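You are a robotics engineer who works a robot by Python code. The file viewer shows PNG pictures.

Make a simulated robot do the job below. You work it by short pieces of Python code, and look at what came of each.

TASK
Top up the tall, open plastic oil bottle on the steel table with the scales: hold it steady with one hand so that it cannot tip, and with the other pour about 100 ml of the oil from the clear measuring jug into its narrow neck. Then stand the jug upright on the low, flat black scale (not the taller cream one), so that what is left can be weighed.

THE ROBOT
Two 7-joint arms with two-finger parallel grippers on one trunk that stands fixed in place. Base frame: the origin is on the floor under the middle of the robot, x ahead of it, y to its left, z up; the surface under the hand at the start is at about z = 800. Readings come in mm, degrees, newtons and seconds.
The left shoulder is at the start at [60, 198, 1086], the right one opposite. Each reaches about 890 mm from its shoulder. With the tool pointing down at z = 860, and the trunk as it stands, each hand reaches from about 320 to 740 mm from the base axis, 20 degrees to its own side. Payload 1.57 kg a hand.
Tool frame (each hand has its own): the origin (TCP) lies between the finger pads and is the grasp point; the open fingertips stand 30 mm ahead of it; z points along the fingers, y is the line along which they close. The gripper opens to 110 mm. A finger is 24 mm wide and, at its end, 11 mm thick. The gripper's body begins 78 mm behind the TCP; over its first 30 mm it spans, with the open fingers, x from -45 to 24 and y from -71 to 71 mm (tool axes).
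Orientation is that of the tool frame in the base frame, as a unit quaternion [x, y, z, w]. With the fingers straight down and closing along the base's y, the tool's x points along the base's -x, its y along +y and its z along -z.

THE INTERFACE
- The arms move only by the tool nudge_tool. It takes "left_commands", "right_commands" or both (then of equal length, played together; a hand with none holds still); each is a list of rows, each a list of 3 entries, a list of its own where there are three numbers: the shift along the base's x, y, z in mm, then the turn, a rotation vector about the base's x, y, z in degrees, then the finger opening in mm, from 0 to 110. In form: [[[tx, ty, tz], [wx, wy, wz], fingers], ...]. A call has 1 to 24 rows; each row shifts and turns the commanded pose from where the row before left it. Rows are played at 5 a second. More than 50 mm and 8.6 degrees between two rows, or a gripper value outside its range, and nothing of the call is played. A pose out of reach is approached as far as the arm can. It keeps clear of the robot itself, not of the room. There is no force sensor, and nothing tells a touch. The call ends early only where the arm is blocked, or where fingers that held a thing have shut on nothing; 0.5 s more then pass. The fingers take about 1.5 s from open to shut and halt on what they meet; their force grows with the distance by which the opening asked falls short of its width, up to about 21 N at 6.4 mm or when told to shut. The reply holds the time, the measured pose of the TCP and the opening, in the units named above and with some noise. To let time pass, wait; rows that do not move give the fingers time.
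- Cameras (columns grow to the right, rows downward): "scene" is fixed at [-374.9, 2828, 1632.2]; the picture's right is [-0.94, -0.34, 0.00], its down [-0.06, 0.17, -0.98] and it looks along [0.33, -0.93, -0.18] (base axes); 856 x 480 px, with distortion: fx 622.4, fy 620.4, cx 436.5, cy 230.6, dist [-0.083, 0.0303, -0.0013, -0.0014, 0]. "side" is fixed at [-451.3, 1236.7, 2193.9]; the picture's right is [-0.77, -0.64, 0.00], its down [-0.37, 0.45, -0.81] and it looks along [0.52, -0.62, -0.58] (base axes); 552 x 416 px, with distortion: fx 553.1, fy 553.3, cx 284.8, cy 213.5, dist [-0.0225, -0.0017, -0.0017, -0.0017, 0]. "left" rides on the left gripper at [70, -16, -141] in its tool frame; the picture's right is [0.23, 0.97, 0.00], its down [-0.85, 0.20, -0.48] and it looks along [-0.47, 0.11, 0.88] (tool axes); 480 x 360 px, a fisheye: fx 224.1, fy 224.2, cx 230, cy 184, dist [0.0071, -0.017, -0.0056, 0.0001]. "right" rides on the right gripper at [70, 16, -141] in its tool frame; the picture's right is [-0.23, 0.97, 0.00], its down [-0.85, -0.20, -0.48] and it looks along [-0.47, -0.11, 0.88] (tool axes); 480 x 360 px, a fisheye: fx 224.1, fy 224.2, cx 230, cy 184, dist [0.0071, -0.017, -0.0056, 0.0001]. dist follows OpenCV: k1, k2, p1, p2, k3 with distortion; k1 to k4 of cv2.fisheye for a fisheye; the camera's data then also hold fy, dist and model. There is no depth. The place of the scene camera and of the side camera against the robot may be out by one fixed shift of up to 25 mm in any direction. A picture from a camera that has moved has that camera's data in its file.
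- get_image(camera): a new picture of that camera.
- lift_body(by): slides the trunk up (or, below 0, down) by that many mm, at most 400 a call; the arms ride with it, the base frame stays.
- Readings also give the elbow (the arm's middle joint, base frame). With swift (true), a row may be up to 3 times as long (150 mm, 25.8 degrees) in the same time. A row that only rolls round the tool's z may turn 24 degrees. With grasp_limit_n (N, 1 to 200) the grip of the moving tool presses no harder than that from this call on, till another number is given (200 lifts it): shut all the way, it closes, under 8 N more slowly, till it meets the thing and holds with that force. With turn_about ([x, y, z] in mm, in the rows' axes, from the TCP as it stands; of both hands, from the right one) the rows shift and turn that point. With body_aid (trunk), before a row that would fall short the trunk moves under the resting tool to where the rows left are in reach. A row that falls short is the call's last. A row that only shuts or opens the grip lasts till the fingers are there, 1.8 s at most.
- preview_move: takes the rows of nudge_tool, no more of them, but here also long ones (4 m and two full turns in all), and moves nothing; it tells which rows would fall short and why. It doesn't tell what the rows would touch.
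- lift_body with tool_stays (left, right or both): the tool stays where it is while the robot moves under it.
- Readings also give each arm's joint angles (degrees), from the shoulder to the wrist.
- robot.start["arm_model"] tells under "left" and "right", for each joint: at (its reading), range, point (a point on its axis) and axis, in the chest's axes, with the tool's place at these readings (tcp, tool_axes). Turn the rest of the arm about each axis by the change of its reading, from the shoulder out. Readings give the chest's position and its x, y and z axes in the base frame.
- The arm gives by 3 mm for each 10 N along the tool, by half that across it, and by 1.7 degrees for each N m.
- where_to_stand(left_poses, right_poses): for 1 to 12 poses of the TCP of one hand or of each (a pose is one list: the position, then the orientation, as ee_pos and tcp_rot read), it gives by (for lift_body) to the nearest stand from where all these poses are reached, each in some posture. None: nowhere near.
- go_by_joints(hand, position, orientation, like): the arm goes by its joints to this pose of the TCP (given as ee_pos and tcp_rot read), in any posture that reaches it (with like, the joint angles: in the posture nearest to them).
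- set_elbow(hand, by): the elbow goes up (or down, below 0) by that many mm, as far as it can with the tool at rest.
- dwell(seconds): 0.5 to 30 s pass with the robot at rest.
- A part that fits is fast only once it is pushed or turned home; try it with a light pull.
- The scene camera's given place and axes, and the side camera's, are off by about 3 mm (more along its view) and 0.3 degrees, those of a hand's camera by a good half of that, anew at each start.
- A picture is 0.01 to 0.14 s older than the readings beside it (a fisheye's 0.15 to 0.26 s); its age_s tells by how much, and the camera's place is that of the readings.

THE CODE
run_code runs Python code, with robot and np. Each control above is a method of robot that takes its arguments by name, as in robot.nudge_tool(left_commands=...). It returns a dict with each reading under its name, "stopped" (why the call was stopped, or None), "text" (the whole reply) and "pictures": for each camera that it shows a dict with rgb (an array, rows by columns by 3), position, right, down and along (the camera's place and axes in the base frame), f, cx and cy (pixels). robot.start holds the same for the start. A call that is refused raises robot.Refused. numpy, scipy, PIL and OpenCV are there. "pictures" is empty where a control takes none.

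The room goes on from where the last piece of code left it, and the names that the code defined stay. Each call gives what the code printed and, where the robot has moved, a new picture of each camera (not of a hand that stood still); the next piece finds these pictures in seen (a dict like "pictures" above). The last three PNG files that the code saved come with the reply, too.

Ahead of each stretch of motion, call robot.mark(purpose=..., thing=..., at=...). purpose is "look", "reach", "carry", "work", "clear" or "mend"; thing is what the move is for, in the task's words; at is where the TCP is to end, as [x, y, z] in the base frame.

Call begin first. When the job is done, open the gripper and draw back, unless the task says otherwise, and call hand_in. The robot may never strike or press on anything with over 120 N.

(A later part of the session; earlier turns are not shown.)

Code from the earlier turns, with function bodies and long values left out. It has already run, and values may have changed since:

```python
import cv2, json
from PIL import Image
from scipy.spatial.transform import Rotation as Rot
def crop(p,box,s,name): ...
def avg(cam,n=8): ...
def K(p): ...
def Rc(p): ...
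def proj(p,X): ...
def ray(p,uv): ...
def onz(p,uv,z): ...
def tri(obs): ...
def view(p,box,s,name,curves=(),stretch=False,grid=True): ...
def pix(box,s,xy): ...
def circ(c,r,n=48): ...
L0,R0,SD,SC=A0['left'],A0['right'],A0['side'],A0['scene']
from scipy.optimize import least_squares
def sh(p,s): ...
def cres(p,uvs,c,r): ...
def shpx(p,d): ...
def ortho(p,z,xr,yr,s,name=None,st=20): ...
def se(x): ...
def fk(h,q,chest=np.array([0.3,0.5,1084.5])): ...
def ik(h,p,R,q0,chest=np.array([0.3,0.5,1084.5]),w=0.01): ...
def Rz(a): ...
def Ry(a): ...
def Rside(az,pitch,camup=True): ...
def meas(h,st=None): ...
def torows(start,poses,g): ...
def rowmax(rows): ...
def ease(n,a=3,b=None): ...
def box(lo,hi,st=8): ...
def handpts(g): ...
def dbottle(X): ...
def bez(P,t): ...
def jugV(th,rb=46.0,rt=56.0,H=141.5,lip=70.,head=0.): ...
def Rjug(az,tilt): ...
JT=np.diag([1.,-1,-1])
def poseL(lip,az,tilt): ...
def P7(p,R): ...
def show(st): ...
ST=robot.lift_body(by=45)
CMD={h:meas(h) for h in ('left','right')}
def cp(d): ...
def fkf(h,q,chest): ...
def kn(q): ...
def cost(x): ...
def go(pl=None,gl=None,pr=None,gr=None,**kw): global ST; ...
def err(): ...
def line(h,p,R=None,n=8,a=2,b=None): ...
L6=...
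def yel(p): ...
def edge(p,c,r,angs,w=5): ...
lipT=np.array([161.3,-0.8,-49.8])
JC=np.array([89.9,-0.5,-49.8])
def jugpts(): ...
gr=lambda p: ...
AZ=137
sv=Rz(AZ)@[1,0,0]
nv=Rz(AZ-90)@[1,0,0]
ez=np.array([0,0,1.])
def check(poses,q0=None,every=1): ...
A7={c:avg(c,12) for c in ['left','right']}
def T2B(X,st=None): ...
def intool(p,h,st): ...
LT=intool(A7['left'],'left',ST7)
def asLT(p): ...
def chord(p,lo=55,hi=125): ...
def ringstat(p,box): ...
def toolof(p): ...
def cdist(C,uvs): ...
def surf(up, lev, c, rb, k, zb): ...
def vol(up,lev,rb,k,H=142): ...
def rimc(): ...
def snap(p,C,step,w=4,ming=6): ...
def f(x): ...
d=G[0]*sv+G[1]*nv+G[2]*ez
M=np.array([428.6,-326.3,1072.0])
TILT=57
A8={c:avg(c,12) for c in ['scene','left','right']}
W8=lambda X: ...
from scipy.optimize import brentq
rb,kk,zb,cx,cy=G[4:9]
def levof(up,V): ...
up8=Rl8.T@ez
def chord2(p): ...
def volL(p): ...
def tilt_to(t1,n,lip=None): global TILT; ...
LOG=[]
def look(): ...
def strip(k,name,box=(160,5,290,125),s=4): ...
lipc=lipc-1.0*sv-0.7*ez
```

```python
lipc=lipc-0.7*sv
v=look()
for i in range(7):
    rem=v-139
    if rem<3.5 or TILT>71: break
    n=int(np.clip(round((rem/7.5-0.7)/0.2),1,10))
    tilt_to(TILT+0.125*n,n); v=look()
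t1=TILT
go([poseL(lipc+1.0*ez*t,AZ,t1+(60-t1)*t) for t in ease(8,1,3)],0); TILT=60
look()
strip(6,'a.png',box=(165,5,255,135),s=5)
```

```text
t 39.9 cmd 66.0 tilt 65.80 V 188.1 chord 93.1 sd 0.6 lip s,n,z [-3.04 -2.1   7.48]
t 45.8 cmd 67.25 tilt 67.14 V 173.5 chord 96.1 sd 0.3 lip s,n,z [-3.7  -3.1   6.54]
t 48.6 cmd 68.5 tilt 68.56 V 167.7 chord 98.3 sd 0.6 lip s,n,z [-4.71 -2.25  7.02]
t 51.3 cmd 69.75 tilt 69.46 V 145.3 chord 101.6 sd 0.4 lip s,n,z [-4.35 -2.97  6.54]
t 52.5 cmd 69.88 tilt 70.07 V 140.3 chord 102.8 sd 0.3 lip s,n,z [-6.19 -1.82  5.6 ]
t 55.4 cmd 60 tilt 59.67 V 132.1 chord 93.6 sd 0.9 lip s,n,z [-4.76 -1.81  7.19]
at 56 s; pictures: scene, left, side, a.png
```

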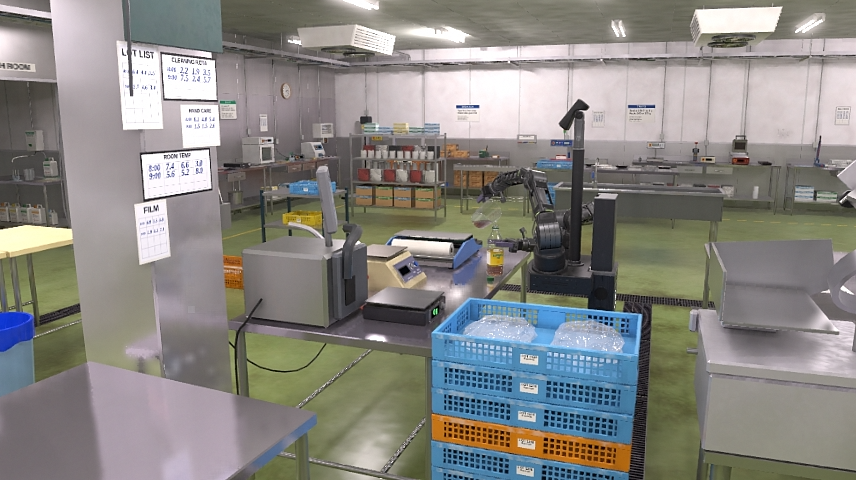

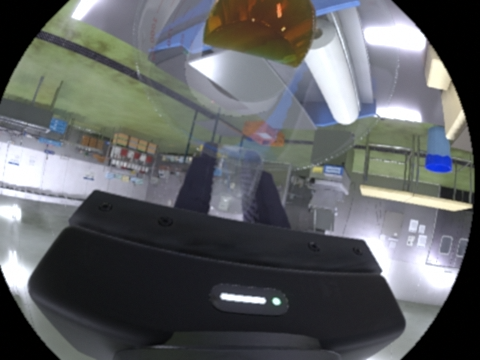

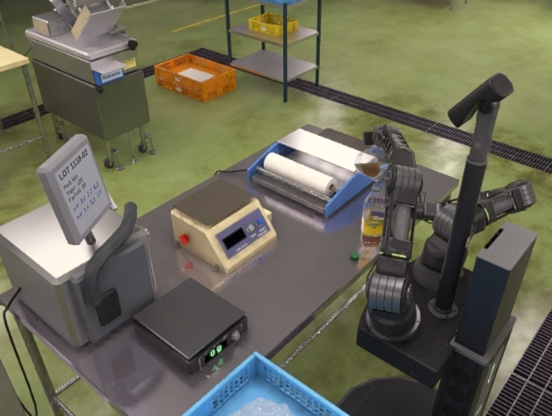

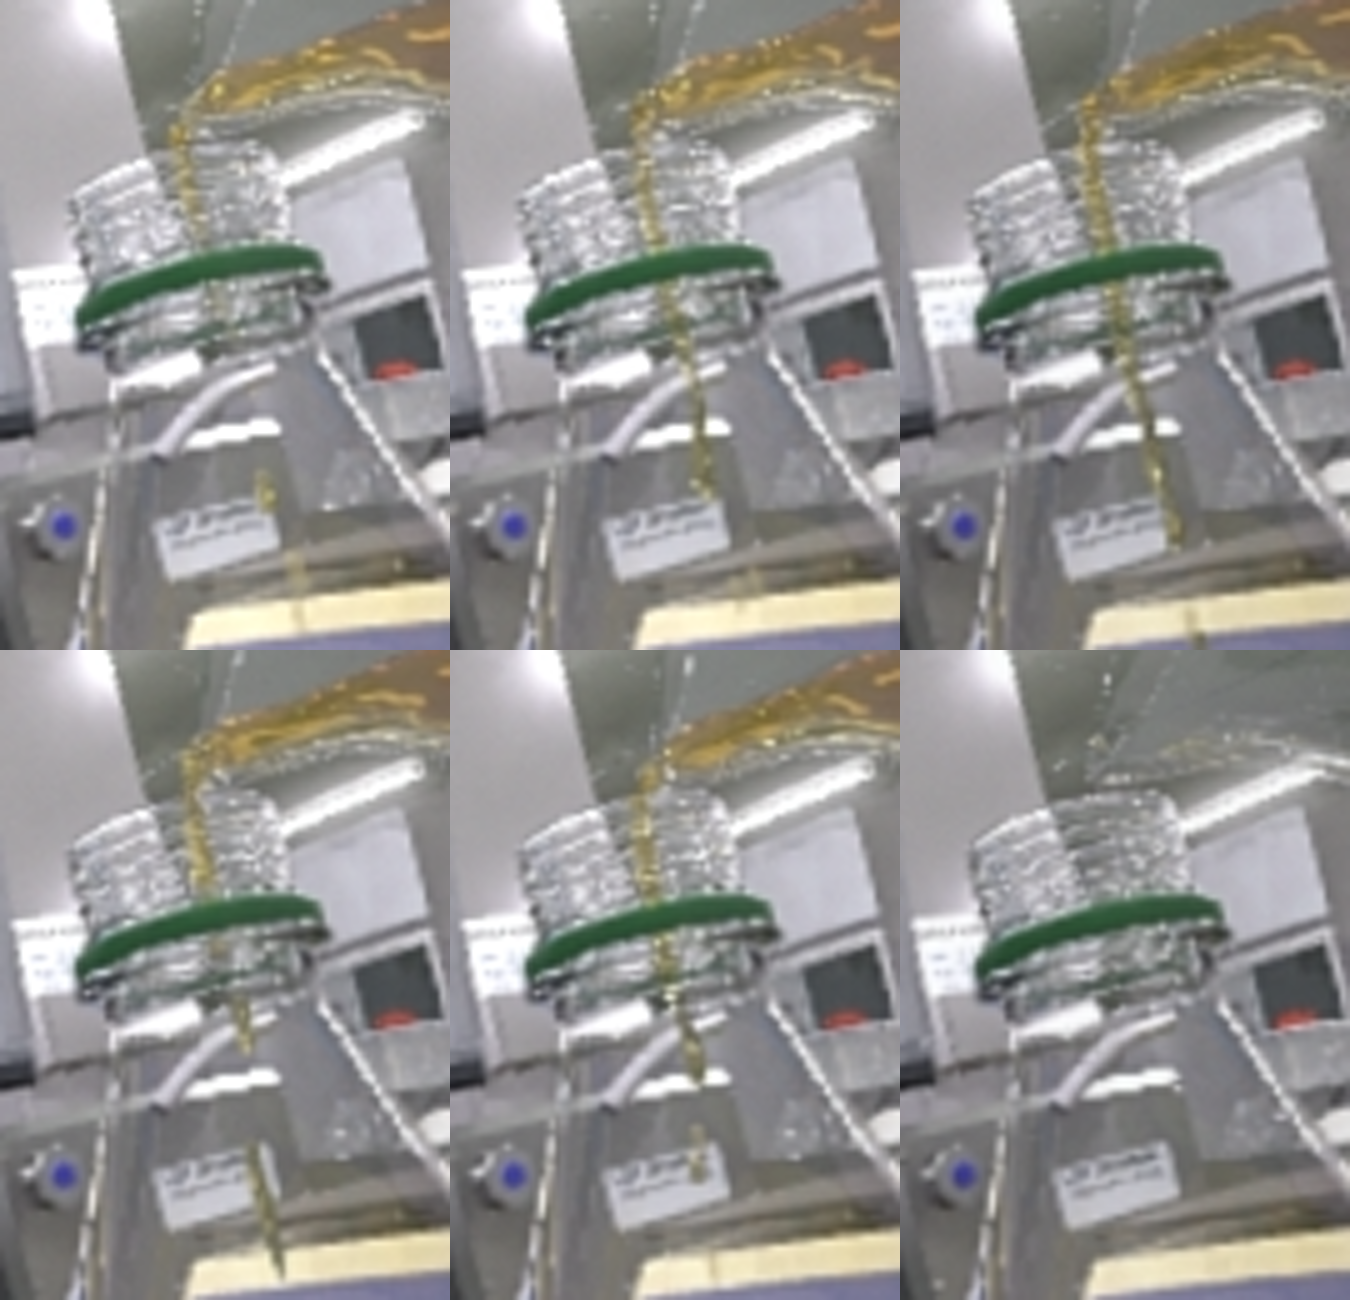

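```python
A9={c:avg(c,8) for c in ['left','right','side']}
print('left cam',volL(A9['left']))
p9,Rl9=toolof(A9['left']); W9=lambda X:X@Rl9.T+p9; up9=Rl9.T@ez
dd=2.5*nv-0.7*sv-0.5*ez
view(A9['right'],(230,0,430,100),6,'a.png',[W9(surf(up9,levof(up9,V),(89.9,-0.5),rb,kk,zb)[::12])+dd for V in (112,132,152)])
view(A8['right'],(230,0,430,100),6,'b.png',[W8(surf(up8,levof(up8,V),(89.9,-0.5),rb,kk,zb)[::12])+dd for V in (214,234,254)])
view(A9['side'],(335,140,405,275),8,'c.png')
SCc=np.array([612,458.]); azf=80
zg=894.7  # TCP height at which the jug stood on the table
Rf=Rjug(azf,0)@JT; pf=np.r_[SCc-(Rf@JC)[:2],zg+71]; lipf=pf+Rf@lipT
lipa=CMD['left'][0]+CMD['left'][1]@lipT
u=np.arange(1,25)/24; sm=0.5-0.5*np.cos(np.pi*u)
back=[poseL(bez([lipa,lipa+110*nv+60*sv+70*ez,(560,330,1140),lipf+30*ez],t),AZ+(azf-AZ)*t,60*(1-t)**1.15) for t in sm]
check(back); rows=torows(CMD['left'],back,0); print(rowmax(rows),robot.preview_move(left_commands=rows)['text'])
```

```text
left cam (np.float64(135.91966638312635), np.float64(59.71465785785592), np.float64(93.10000000000048), np.float64(0.5727761887144804))
lip [ 432. -331. 1080.] tilt 59.7 [-71.  60. -25.  60.  -9.  22.  22.] 0.0 reach 594.0 clear 6.0 101.0 74.0 low 1028.0
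lip [ 433. -326. 1083.] tilt 58.8 [-70.  59. -23.  59.  -8.  23.  20.] 0.0 reach 595.0 clear 8.0 104.0 74.0 low 1028.0
lip [ 435. -317. 1087.] tilt 57.4 [-67.  59. -21.  58.  -8.  25.  16.] 0.0 reach 596.0 clear 12.0 109.0 73.0 low 1029.0
lip [ 439. -303. 1092.] tilt 55.4 [-65.  57. -17.  58.  -7.  27.  12.] 0.0 reach 598.0 clear 17.0 116.0 71.0 low 1030.0
lip [ 443. -282. 1098.] tilt 52.9 [-61.  56. -14.  58.  -6.  30.   6.] 0.0 reach 598.0 clear 22.0 124.0 66.0 low 1030.0
lip [ 449. -254. 1105.] tilt 50.0 [-57.  54. -10.  59.  -5.  34.   0.] 0.0 reach 596.0 clear 26.0 137.0 61.0 low 1030.0
lip [ 457. -219. 1111.] tilt 46.7 [-53.  51.  -7.  60.  -3.  38.  -6.] 0.0 reach 593.0 clear 35.0 132.0 62.0 low 1029.0
lip [ 466. -175. 1117.] tilt 43.1 [-48.  48.  -4.  62.  -2.  42. -14.] 0.0 reach 588.0 clear 52.0 126.0 77.0 low 1027.0
lip [ 476. -122. 1121.] tilt 39.2 [-44.  45.  -1.  65.  -1.  47. -21.] 0.0 reach 582.0 clear 74.0 131.0 107.0 low 1024.0
lip [ 488.  -63. 1124.] tilt 35.2 [-38.  41.  -0.  68.   1.  52. -29.] 0.0 reach 575.0 clear 110.0 153.0 133.0 low 1019.0
lip [ 502.    1. 1125.] tilt 31.1 [-33.  38.   1.  70.   1.  57. -37.] 0.0 reach 568.0 clear 161.0 188.0 174.0 low 1013.0
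lip [ 515.   69. 1124.] tilt 27.0 [-28.  35.   0.  72.   1.  62. -45.] 0.0 reach 561.0 clear 220.0 234.0 228.0 low 1006.0
lip [ 530.  138. 1121.] tilt 23.0 [-23.  33.  -0.  74.   0.  67. -54.] 0.0 reach 557.0 clear 285.0 285.0 290.0 low 997.0
lip [ 544.  205. 1116.] tilt 19.2 [-18.  32.  -2.  75.  -1.  70. -63.] 0.0 reach 555.0 clear 352.0 338.0 356.0 low 987.0
lip [ 558.  269. 1109.] tilt 15.5 [-13.  32.  -3.  75.  -4.  72. -71.] 0.0 reach 554.0 clear 419.0 393.0 420.0 low 976.0
lip [ 571.  327. 1100.] tilt 12.2 [ -9.  32.  -4.  75.  -6.  74. -79.] 0.0 reach 556.0 clear 482.0 446.0 481.0 low 964.0
lip [ 583.  378. 1091.] tilt 9.2 [ -5.  32.  -6.  74.  -8.  74. -86.] 0.0 reach 558.0 clear 539.0 495.0 537.0 low 952.0
lip [ 594.  422. 1082.] tilt 6.6 [ -2.  34.  -7.  72. -10.  74. -93.] 0.0 reach 562.0 clear 588.0 532.0 586.0 low 940.0
lip [ 603.  457. 1072.] tilt 4.4 [  1.  35.  -8.  71. -12.  73. -98.] 0.0 reach 565.0 clear 628.0 563.0 626.0 low 929.0
lip [ 611.  484. 1063.] tilt 2.7 [   3.   36.   -8.   70.  -13.   72. -102.] 0.0 reach 568.0 clear 658.0 588.0 656.0 low 920.0
lip [ 617.  504. 1056.] tilt 1.4 [   5.   37.   -9.   69.  -14.   71. -105.] 0.0 reach 570.0 clear 679.0 608.0 678.0 low 912.0
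lip [ 621.  518. 1050.] tilt 0.6 [   6.   38.   -9.   69.  -14.   70. -108.] 0.0 reach 572.0 clear 693.0 621.0 692.0 low 905.0
lip [ 623.  526. 1047.] tilt 0.1 [   7.   38.   -9.   68.  -15.   70. -109.] 0.0 reach 573.0 clear 701.0 629.0 700.0 low 902.0
lip [ 624.  528. 1046.] tilt 0.0 [   8.   39.   -9.   68.  -15.   69. -110.] 0.0 reach 574.0 clear 704.0 631.0 703.0 low 900.0
(np.float64(66.4), np.float64(5.5)) every row is in reach
at 57 s; pictures: scene, side, a.png, b.png, c.png
```

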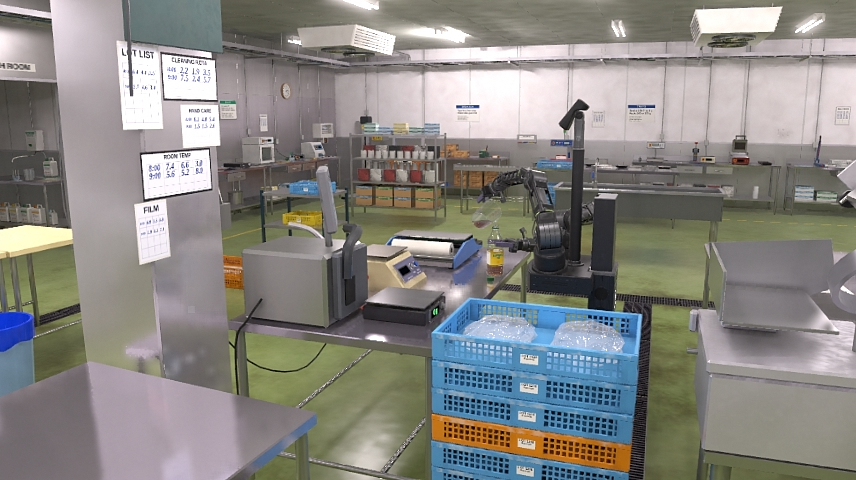

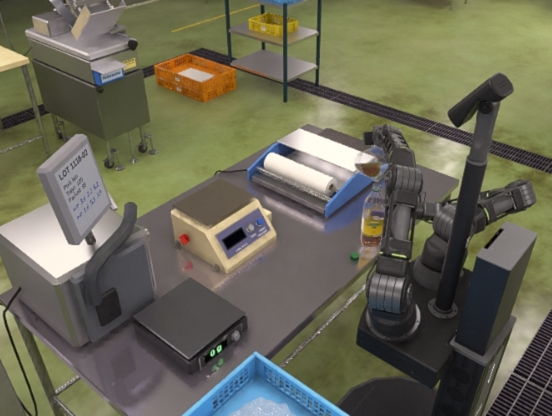

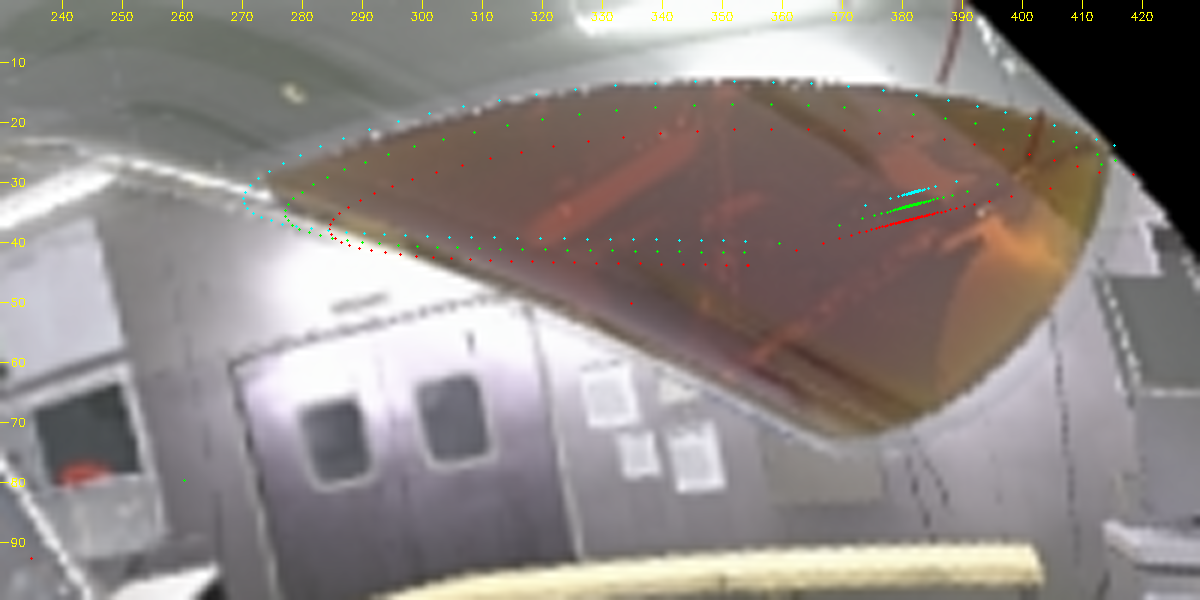

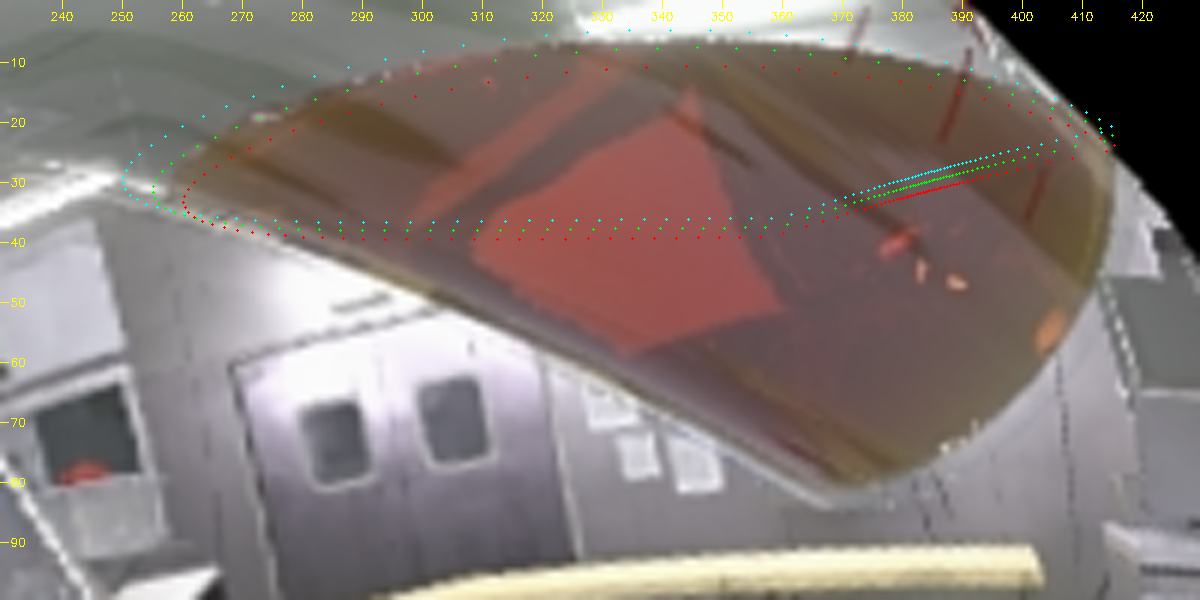

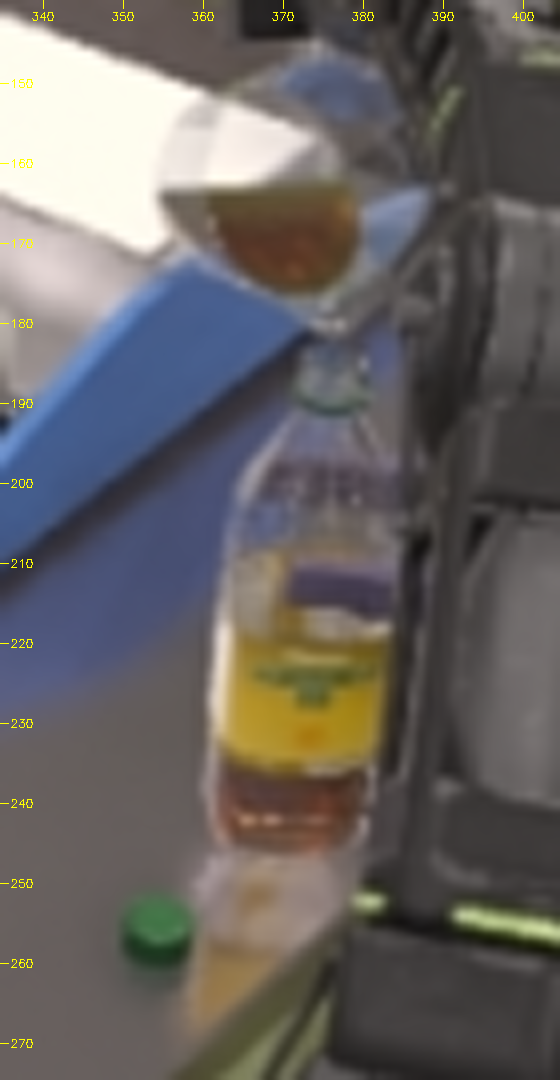

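```python
from scipy.spatial import ConvexHull
def sil(cam,p,R,V,d,dt=0):
    Rr=Rot.from_rotvec(R[:,1]*-np.radians(dt)).as_matrix(); lp=p+R@lipT; R=Rr@R; p=lp-R@lipT
    up=R.T@ez; lev=levof(up,V); Sf=surf(up,lev,(89.9,-0.5),rb,kk,zb)[::4]; Bc=circ([89.9,-.5,zb],rb,360); Bc=Bc[(Bc-[89.9,-.5,zb])@up<lev]
    X=np.vstack([Sf,Bc])@R.T+p+d; Xc=(X-cam['position'])@Rc(cam).T; h=ConvexHull(Xc[:,:2]/Xc[:,2:]).vertices; H=X[np.r_[h,h[0]]]
    s=np.r_[0,np.cumsum(np.linalg.norm(np.diff(H,axis=0),axis=1))]; ss=np.linspace(0,s[-1],1200)
    return proj(cam,np.stack([np.interp(ss,s,H[:,i]) for i in range(3)],1))
ims=[]
for nm,A,V in (('52deg before',A7,234),('57deg before',A8,234),('after',A9,142)):
    p,R=toolof(A['left']); cam=A['right']; x=np.array([-0.7,2.5,1.,V,0])
    F=lambda x:sil(cam,p,R,x[3],x[0]*sv+x[1]*nv+x[2]*ez,x[4])
    for it in range(2):
        E=[e for e in snap(cam,F(x),5,w=4,ming=5)]
        r=least_squares(lambda x:np.r_[cdist(F(x),E),(x[1]-2.5)/2,x[4]/0.3],x,x_scale=[1,1,1,10,.5],diff_step=None,jac='3-point',loss='soft_l1',f_scale=.5); x=r.x
    print(nm,x,len(E),np.median(np.abs(r.fun)))
    a=cv2.resize(cam['rgb'][:100,230:430],None,fx=5,fy=5,interpolation=cv2.INTER_CUBIC)
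    for q in F(x)[::12]: cv2.circle(a,(int((q[0]-229.5)*5),int((q[1]+.5)*5)),1,(0,255,0),-1)
    for q in E: cv2.circle(a,(int((q[0]-229.5)*5),int((q[1]+.5)*5)),2,(0,0,255),-1)
    ims.append(a)
Image.fromarray(np.vstack(ims[1:])).save('a.png')
for nm,A,V in (('52deg before',A7,234),('57deg before',A8,234),('after',A9,136)):
    p,R=toolof(A['left']); up=R.T@ez; F=lambda V:proj(LT,surf(up,levof(up,V),(cx,cy),rb,kk,zb)); E=snap(asLT(A['left']),F(V),4,w=3)
    r=least_squares(lambda x:cdist(F(x[0]),E),[V],diff_step=1e-3,loss='soft_l1',f_scale=.5); print('left outline',nm,r.x)
```

```text
52deg before [ -0.84   2.52   2.66 228.05  -0.1 ] 41 0.282977098959823
57deg before [  0.84   2.51   3.32 230.1   -1.3 ] 47 0.1957209834504598
after [ -0.15   2.68   2.32 139.61  -0.58] 40 0.2008695951554278
left outline 52deg before [233.99]
left outline 57deg before [232.94]
left outline after [135.98]
at 57 s; pictures: a.png
```

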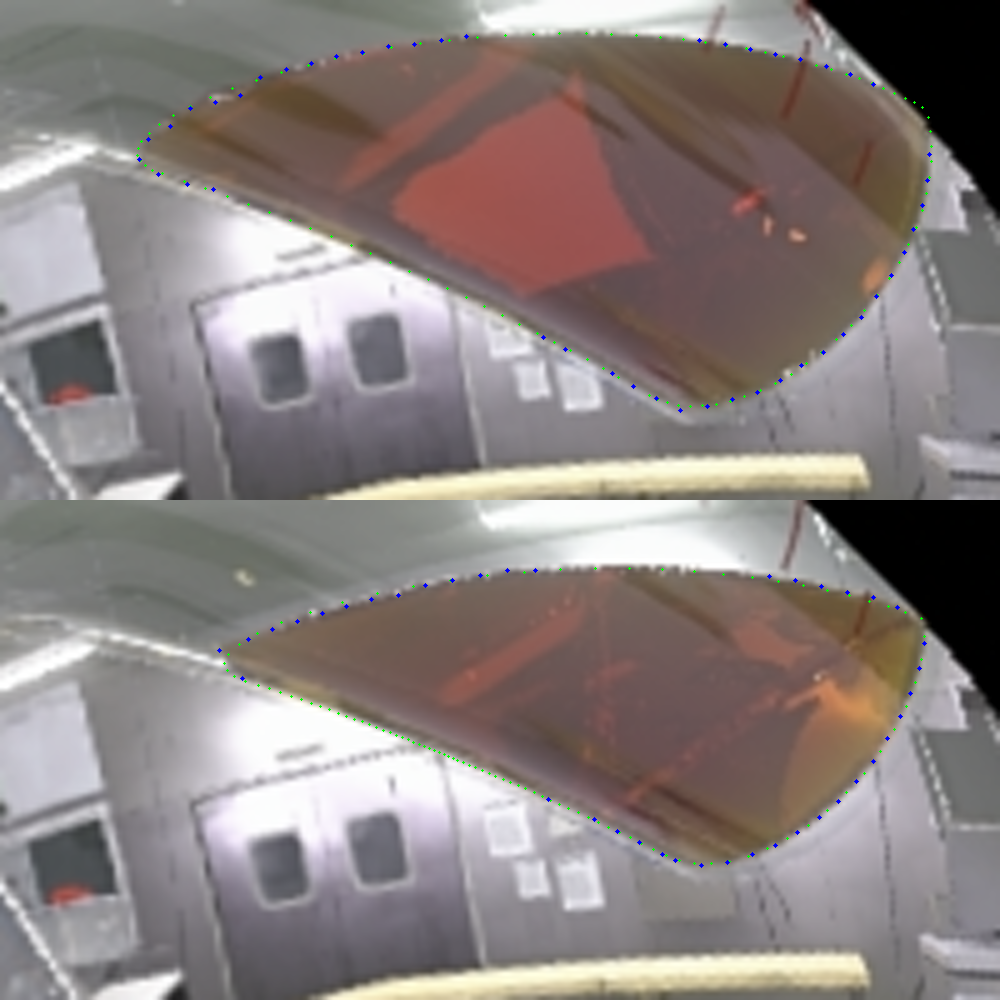

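```python
FR=[(A7['left'],A7['right'],0),(A8['left'],A8['right'],0),(LOG[0][3],LOG[0][4],0),(LOG[2][3],LOG[2][4],0),(A9['left'],A9['right'],1)]
def body(up,V,sp):
    rb_,k_,zb_,cx_,cy_=sp; lev=brentq(lambda l:vol(up,l,rb_,k_)-V,-40,100,xtol=1e-10); Sf=surf(up,lev,(cx_,cy_),rb_,k_,zb_); Bc=circ([cx_,cy_,zb_],rb_,360); return Sf,Bc[(Bc-[cx_,cy_,zb_])@up<lev]
def curves(x,i):
    l,cam,k=FR[i]; p,R=toolof(l); e=x[13+4*i:17+4*i]
    R=Rot.from_rotvec(R[:,1]*-np.radians(e[3]+x[12])).as_matrix()@R; Sf,Bc=body(R.T@ez,x[k],x[2:7])
    X=np.vstack([Sf[::4],Bc])@R.T+p; X=(X-M)@(Rz(x[10])@Rot.from_rotvec(nv*np.radians(x[11])).as_matrix()).T+M+x[7:10]+e[:3]
    Xc=(X-cam['position'])@Rc(cam).T; h=ConvexHull(Xc[:,:2]/Xc[:,2:]).vertices; H=X[np.r_[h,h[0]]]
    s=np.r_[0,np.cumsum(np.linalg.norm(np.diff(H,axis=0),axis=1))]; ss=np.linspace(0,s[-1],1200)
    return proj(LT,Sf),proj(cam,np.stack([np.interp(ss,s,H[:,j]) for j in range(3)],1))
x=np.r_[232,138,rb,kk,zb,cx,cy,d,0,0,0,np.zeros(20)]
hs=np.r_[1,1,.1,.002,.1,.1,.1,.1,.1,.1,.05,.05,.05,np.tile([.1,.1,.1,.05],5)]
for it in range(3):
    ED=[]
    for i in range(5):
        a,b_=curves(x,i); ED.append((snap(asLT(FR[i][0]),a,8,w=3),[e for e in snap(FR[i][1],b_,6,w=4 if it==0 else 3,ming=5) if e[0]>262 or i==0]))
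    def f(x):
        o=[]
        for i in range(5):
            a,b_=curves(x,i); o+=[cdist(a,ED[i][0]),cdist(b_,ED[i][1])]
        return np.r_[np.concatenate(o),x[7:10]/6,x[10]/2,x[11]/0.5,x[12]/1.0,x[13:]/np.tile([2,2,2,.4],5),(x[4]-92)/4]
    r=least_squares(f,x,jac=lambda x:np.stack([(f(x+h)-f(x-h))/(2*h.sum()) for h in np.diag(hs)],1),x_scale=hs,loss='soft_l1',f_scale=.5,max_nfev=8); x=r.x
    print(x[:13].round(3).tolist(),'poured',round(x[0]-x[1],1),np.median(np.abs(r.fun)))
print(x[13:].reshape(5,4))
```

```text
[233.081, 137.223, 47.778, 0.08, 92.242, 91.69, -0.276, 2.759, 1.137, 2.912, 0.114, 0.147, -0.204] poured 95.9 0.29764098798189503
[233.17, 136.845, 48.401, 0.071, 92.07, 91.429, -0.089, 2.743, 1.195, 2.826, 0.118, 0.129, -0.346] poured 96.3 0.23592088854796078
[233.167, 136.705, 48.413, 0.071, 92.07, 91.429, -0.089, 2.743, 1.195, 2.826, 0.118, 0.129, -0.344] poured 96.5 0.2574575195007459
[[ 0.11 -0.52  0.7   0.04]
 [ 0.21 -0.03 -0.36 -0.05]
 [-0.24  0.27 -0.11  0.03]
 [ 0.02  0.29 -0.67 -0.01]
 [-0.05  0.27  0.15 -0.22]]
at 57 s; pictures: none, as the robot has not moved
```

```python
pathb=lambda t:poseL(bez([lipa,lipa+110*nv+60*sv+80*ez,(570,360,1140),lipf+28*ez],t),AZ+(azf-AZ)*t,60*max(1-t,0)**1.15)
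tt=np.linspace(0,1,201); Pt=np.array([pathb(t)[0] for t in tt]); w=np.r_[0,np.cumsum(np.linalg.norm(np.diff(Pt,axis=0),axis=1))]; print(w[-1])
back=[pathb(t) for t in np.interp(ease(24,4,4),w/w[-1],tt)]
check(back[:6]); rows=torows(CMD['left'],back,0); tx=robot.preview_move(left_commands=rows)['text']; print(rowmax(rows),tx)
if tx=='every row is in reach' and rowmax(rows)[0]<49.5:
    robot.mark(purpose='carry',thing='measuring jug onto the black scale',at=pf.tolist())
    go(back,0); show(ST); err()
    A10={c:avg(c,10) for c in ['side','scene','left']}
    pa,Ra=toolof(A10['left']); print(pa)
    sc=np.array([[487,338.5],[487.5,585.5],[759.5,582],[757,337.5],[487,338.5]]); sc=np.vstack([np.linspace(a,b_,40) for a,b_ in zip(sc[:-1],sc[1:])]); sc=np.c_[sc,np.full(len(sc),871)]
    view(A10['left'],(0,0,480,240),3,'a.png',[sc])
```

```text
826.3803160187563
lip [ 435. -320. 1087.] tilt 57.8 [-68.  59. -21.  59.  -8.  24.  17.] 0.0 reach 596.0 clear 12.0 109.0 74.0 low 1030.0
lip [ 440. -295. 1096.] tilt 54.6 [-63.  57. -16.  58.  -7.  29.  10.] 0.0 reach 598.0 clear 21.0 121.0 71.0 low 1032.0
lip [ 448. -262. 1106.] tilt 50.9 [-58.  54. -11.  58.  -5.  33.   2.] 0.0 reach 597.0 clear 27.0 136.0 65.0 low 1033.0
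lip [ 457. -220. 1114.] tilt 47.0 [-53.  51.  -7.  60.  -3.  38.  -6.] 0.0 reach 594.0 clear 37.0 135.0 65.0 low 1033.0
lip [ 467. -169. 1121.] tilt 43.0 [-48.  47.  -4.  62.  -1.  43. -14.] 0.0 reach 588.0 clear 56.0 130.0 84.0 low 1031.0
lip [ 478. -121. 1125.] tilt 39.5 [-44.  44.  -2.  65.  -0.  47. -21.] 0.0 reach 582.0 clear 78.0 136.0 112.0 low 1029.0
(np.float64(41.3), np.float64(5.3)) every row is in reach
t 62.6 stopped None chest [0.8, 0.3, 1131.1]
left [596.1, 369.4, 992.4] [0.764, 0.646, -0.002, -0.002] open 21.6 q [9.0, 38.4, -6.9, 68.3, -16.1, 69.4, -108.7] elbow [278.6, 310.3, 1320.9]
right [420.6, -332.2, 972.6] [0.622, 0.229, 0.702, -0.261] open 78.4 q [-63.8, -65.9, -117.8, 119.4, 32.9, 51.6, 34.6] elbow [-39.6, -490.7, 1140.3]
left err [-0.78  0.02 -1.3 ] [0.03 0.32 0.43]
right err [1.46 1.74 2.6 ] [0.13 0.13 0.13]
[596.59 369.36 993.06]
at 63 s; pictures: scene, left, side, a.png
```

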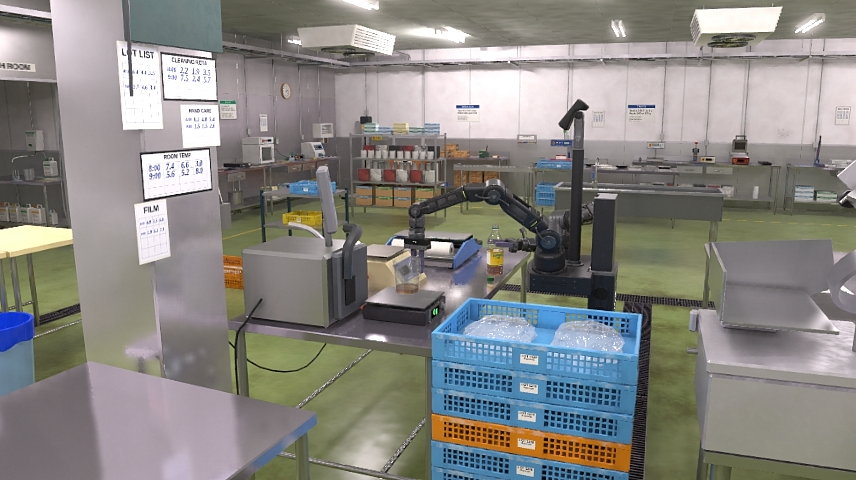

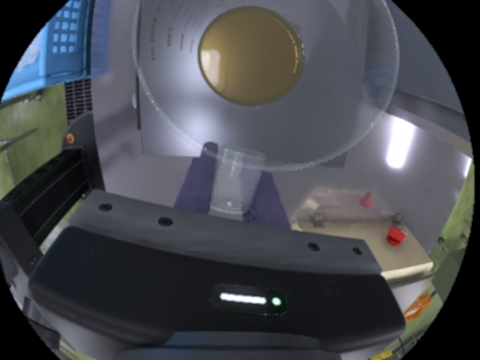

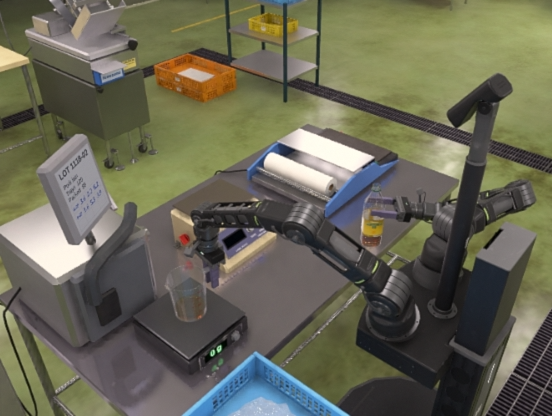

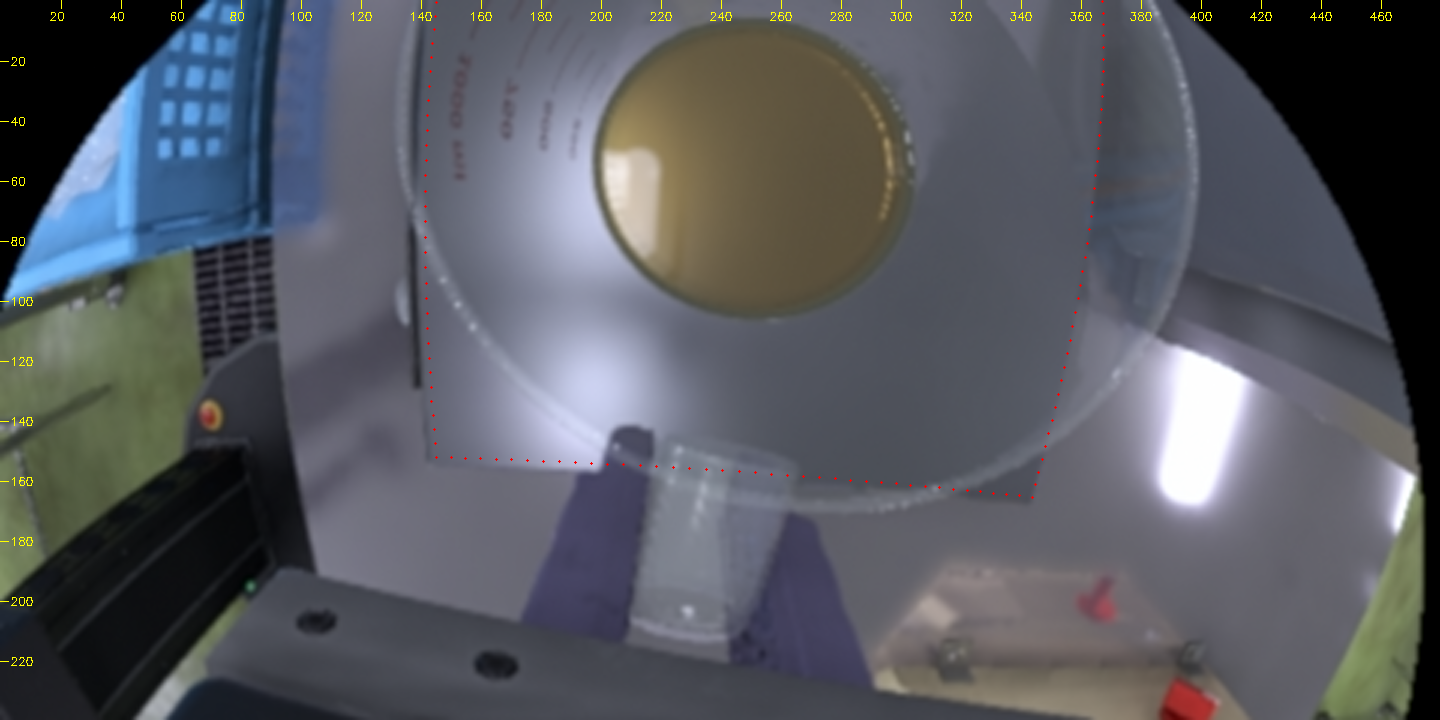

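```python
X,e=tri([(A10['left'],pix((0,0),3,(427,460))),(L0,pix((260,60),5,(304,211)))]); print('corner',X,e)
for nm,p,z0,r0 in (('before',L6,58.5,49.5),('after',A10['left'],73,49)):
    q=asLT(p); E=snap(q,proj(LT,circ([cx,cy,z0],r0,720)),6,w=3)
    r=least_squares(lambda y:cres(LT,E,[y[0],y[1],zb-y[2]],rb+kk*y[2]),[cx,-1,zb-z0],diff_step=1e-3,loss='soft_l1',f_scale=.3); print(nm,r.x,vol(-ez,r.x[2],rb,kk))
zs=float(np.clip((X[2]+871)/2,869,874)); pf[2]=zg+zs-800-0.8; print(pf)
robot.mark(purpose='carry',thing='measuring jug onto the black scale',at=pf.tolist())
go(line('left',pf,n=8,a=1,b=5),0); show(ST); err()
A11={c:avg(c,6) for c in ['side','left']}
view(A11['side'],(130,255,255,380),8,'a.png')
Image.fromarray(np.hstack([q['rgb'][:240,120:420] for q in (A10['left'],A11['left'])])).resize((1500,600),Image.BICUBIC).save('b.png')
```

```text
corner [483.06 336.67 871.21] [array([0.3, 0.2]), array([ 0.2, -0.2])]
before [91.3  -0.49 33.97] 255.3390349177496
after [91.1  -0.53 20.99] 154.16399821425108
[596.88 369.38 965.01]
t 64.4 stopped None chest [0.1, -1.0, 1131.3]
left [596.6, 369.6, 969.9] [0.764, 0.646, 0.003, -0.004] open 21.6 q [9.3, 39.6, -7.2, 70.1, -16.8, 66.0, -107.9] elbow [277.5, 311.0, 1316.2]
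right [420.5, -332.4, 972.6] [0.622, 0.228, 0.702, -0.261] open 78.4 q [-63.9, -66.0, -117.9, 119.3, 32.9, 51.6, 34.6] elbow [-39.2, -492.3, 1139.0]
left err [-0.28  0.22  4.89] [0.57 0.03 0.43]
right err [1.36 1.54 2.6 ] [0.21 0.16 0.06]
at 64 s; pictures: scene, left, side, a.png, b.png
```

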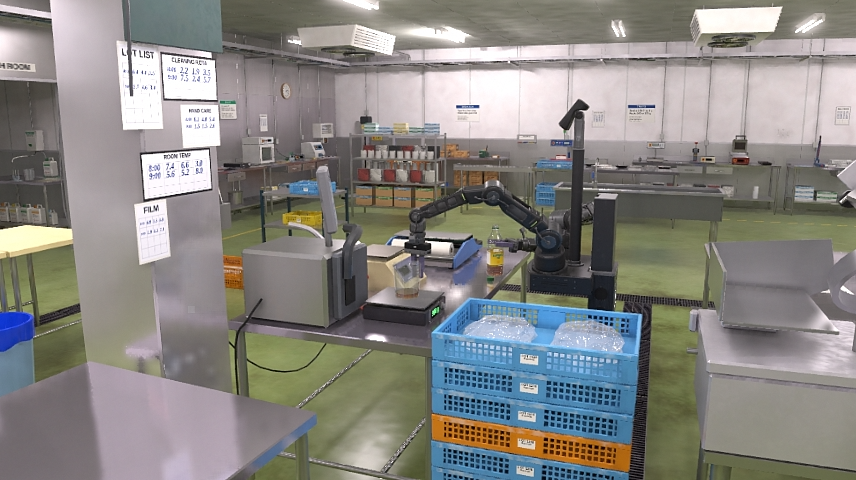

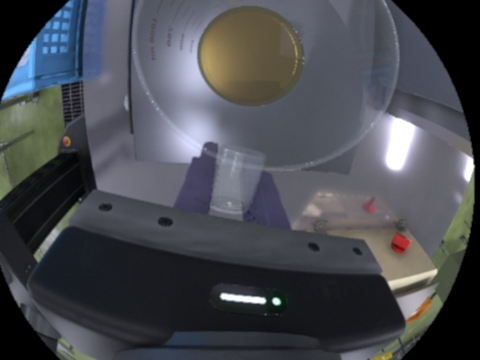

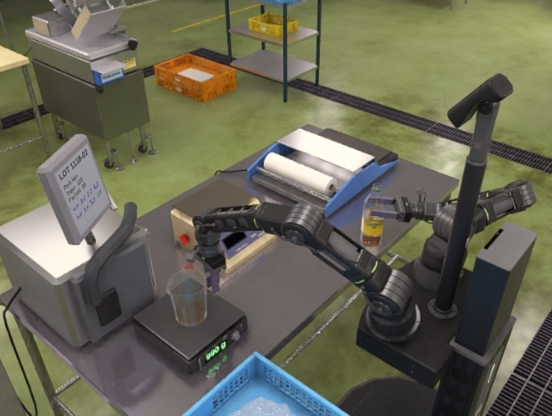

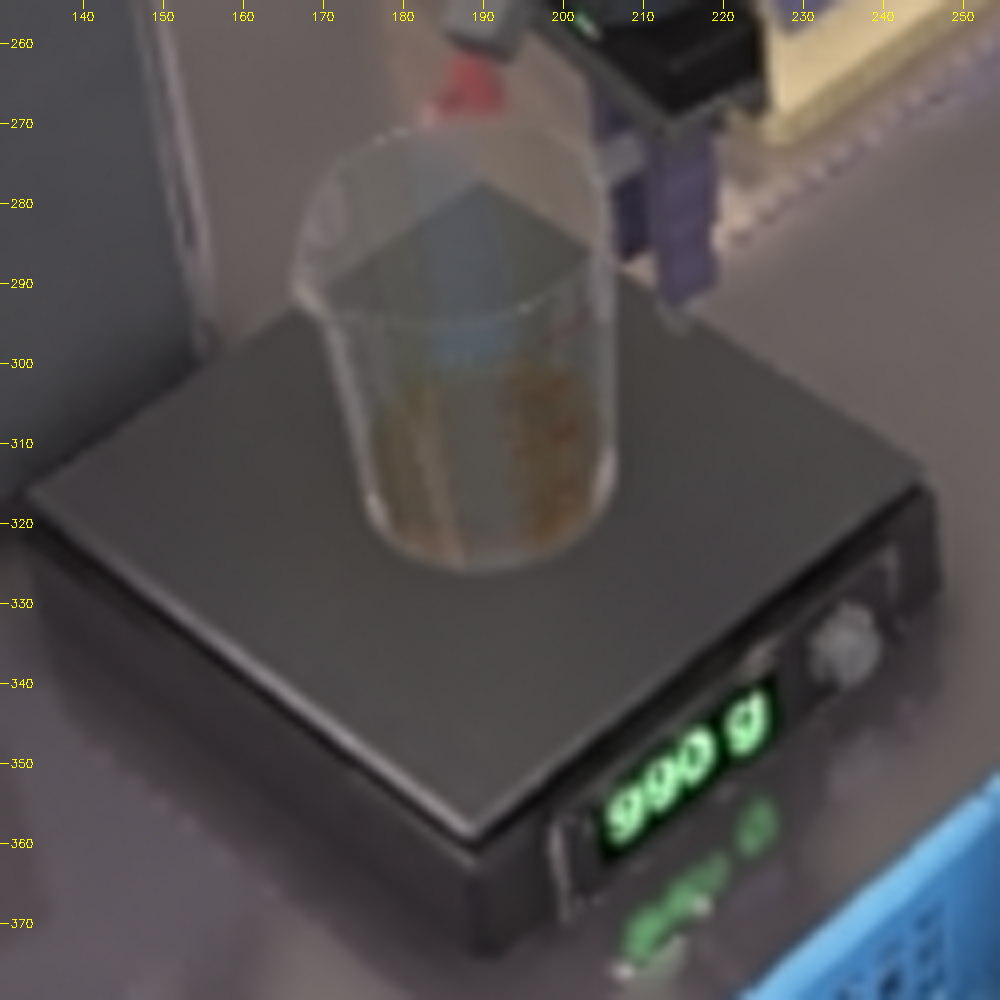

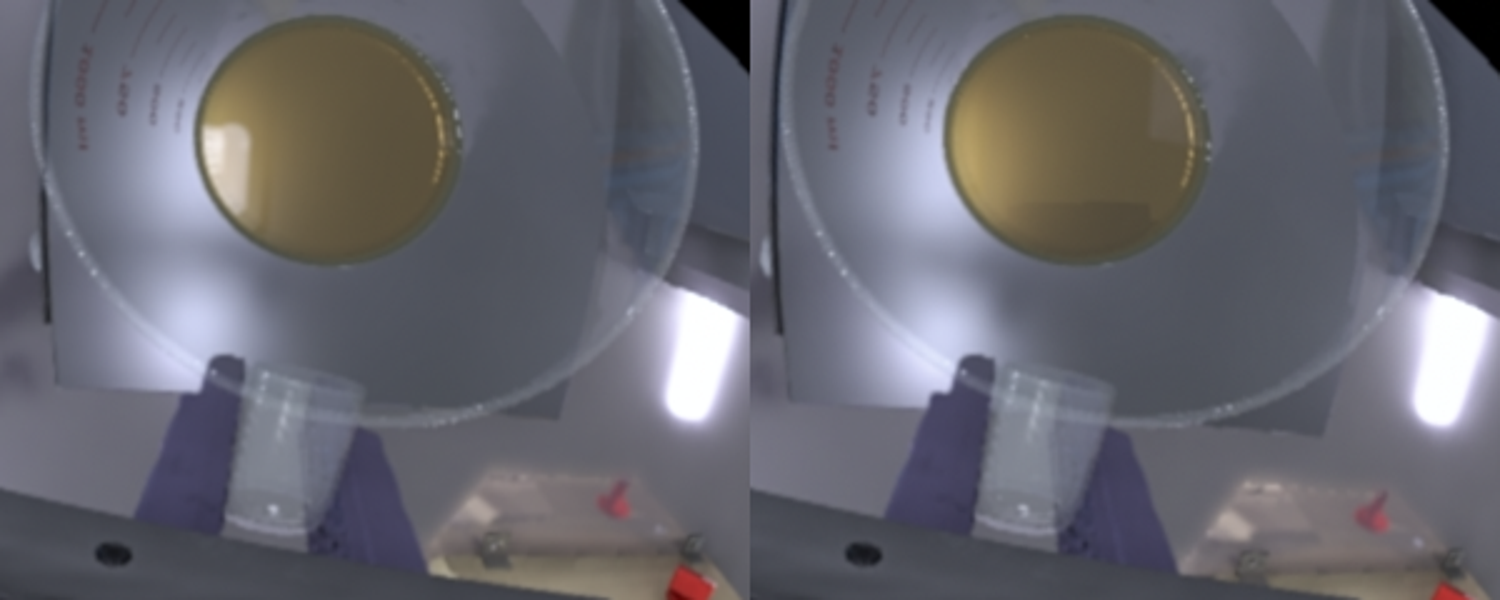

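```python
p,R=CMD['left']; p=p+[0,0,3.8]; pr_,Rr_=CMD['right']
endL=p+[-25,-25,140]; endR=pr_-Rz(40.5)@[105,0,0]+[0,0,10]
robot.mark(purpose='clear',thing='measuring jug and oil bottle',at=endL.tolist())
go([(p,R)]*2,[0,50],[(pr_,Rr_)]*2,[72,110]); show(ST); err()
pl=[(bez([p,p+[0,0,70],p+[0,0,125],endL],t),R) for t in ease(9,2)]; pr=line('right',endR,n=9)
tx=robot.preview_move(left_commands=torows(CMD['left'],pl,50),right_commands=torows(CMD['right'],pr,110))['text']; print(tx)
if ST['left_opening']>42 and ST['right_opening']>102 and tx=='every row is in reach':
    go(pl,50,pr,110); show(ST); err()
A12={c:avg(c,8) for c in ['side','scene','right','left']}
view(A12['side'],(120,150,420,400),4,'a.png',grid=False)
view(A12['right'],(170,35,310,220),5,'b.png',[circ([428,-326,1054],17.3),circ([428,-326,932],40)])
```

```text
t 65.5 stopped None chest [0.6, -0.5, 1131.2]
left [596.8, 371.2, 970.1] [0.766, 0.643, -0.004, -0.002] open 49.8 q [9.8, 39.9, -6.9, 69.6, -16.4, 66.6, -108.9] elbow [281.7, 312.2, 1319.5]
right [420.2, -332.3, 972.9] [0.623, 0.23, 0.702, -0.258] open 109.8 q [-63.7, -65.8, -117.7, 119.4, 32.8, 51.6, 34.4] elbow [-38.3, -490.7, 1141.7]
left err [-0.08  1.82  1.29] [-0.12  0.5   0.02]
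right err [1.06 1.64 2.9 ] [-0.2   0.1  -0.07]
every row is in reach
t 67.8 stopped None chest [0.3, -0.8, 1131.7]
left [570.9, 343.9, 1109.0] [0.766, 0.643, -0.001, -0.002] open 49.8 q [-13.1, 31.4, -32.3, 66.9, -3.3, 80.9, -114.2] elbow [245.8, 258.6, 1373.7]
right [337.4, -401.1, 980.7] [0.624, 0.231, 0.701, -0.257] open 109.8 q [-53.1, -60.0, -118.4, 114.0, 28.6, 68.4, 39.0] elbow [-79.5, -471.2, 1182.3]
left err [-0.98 -0.48  0.19] [0.1  0.24 0.02]
right err [-1.89  1.04  0.7 ] [-0.41  0.2  -0.07]
at 68 s; pictures: scene, right, left, side, a.png, b.png
```

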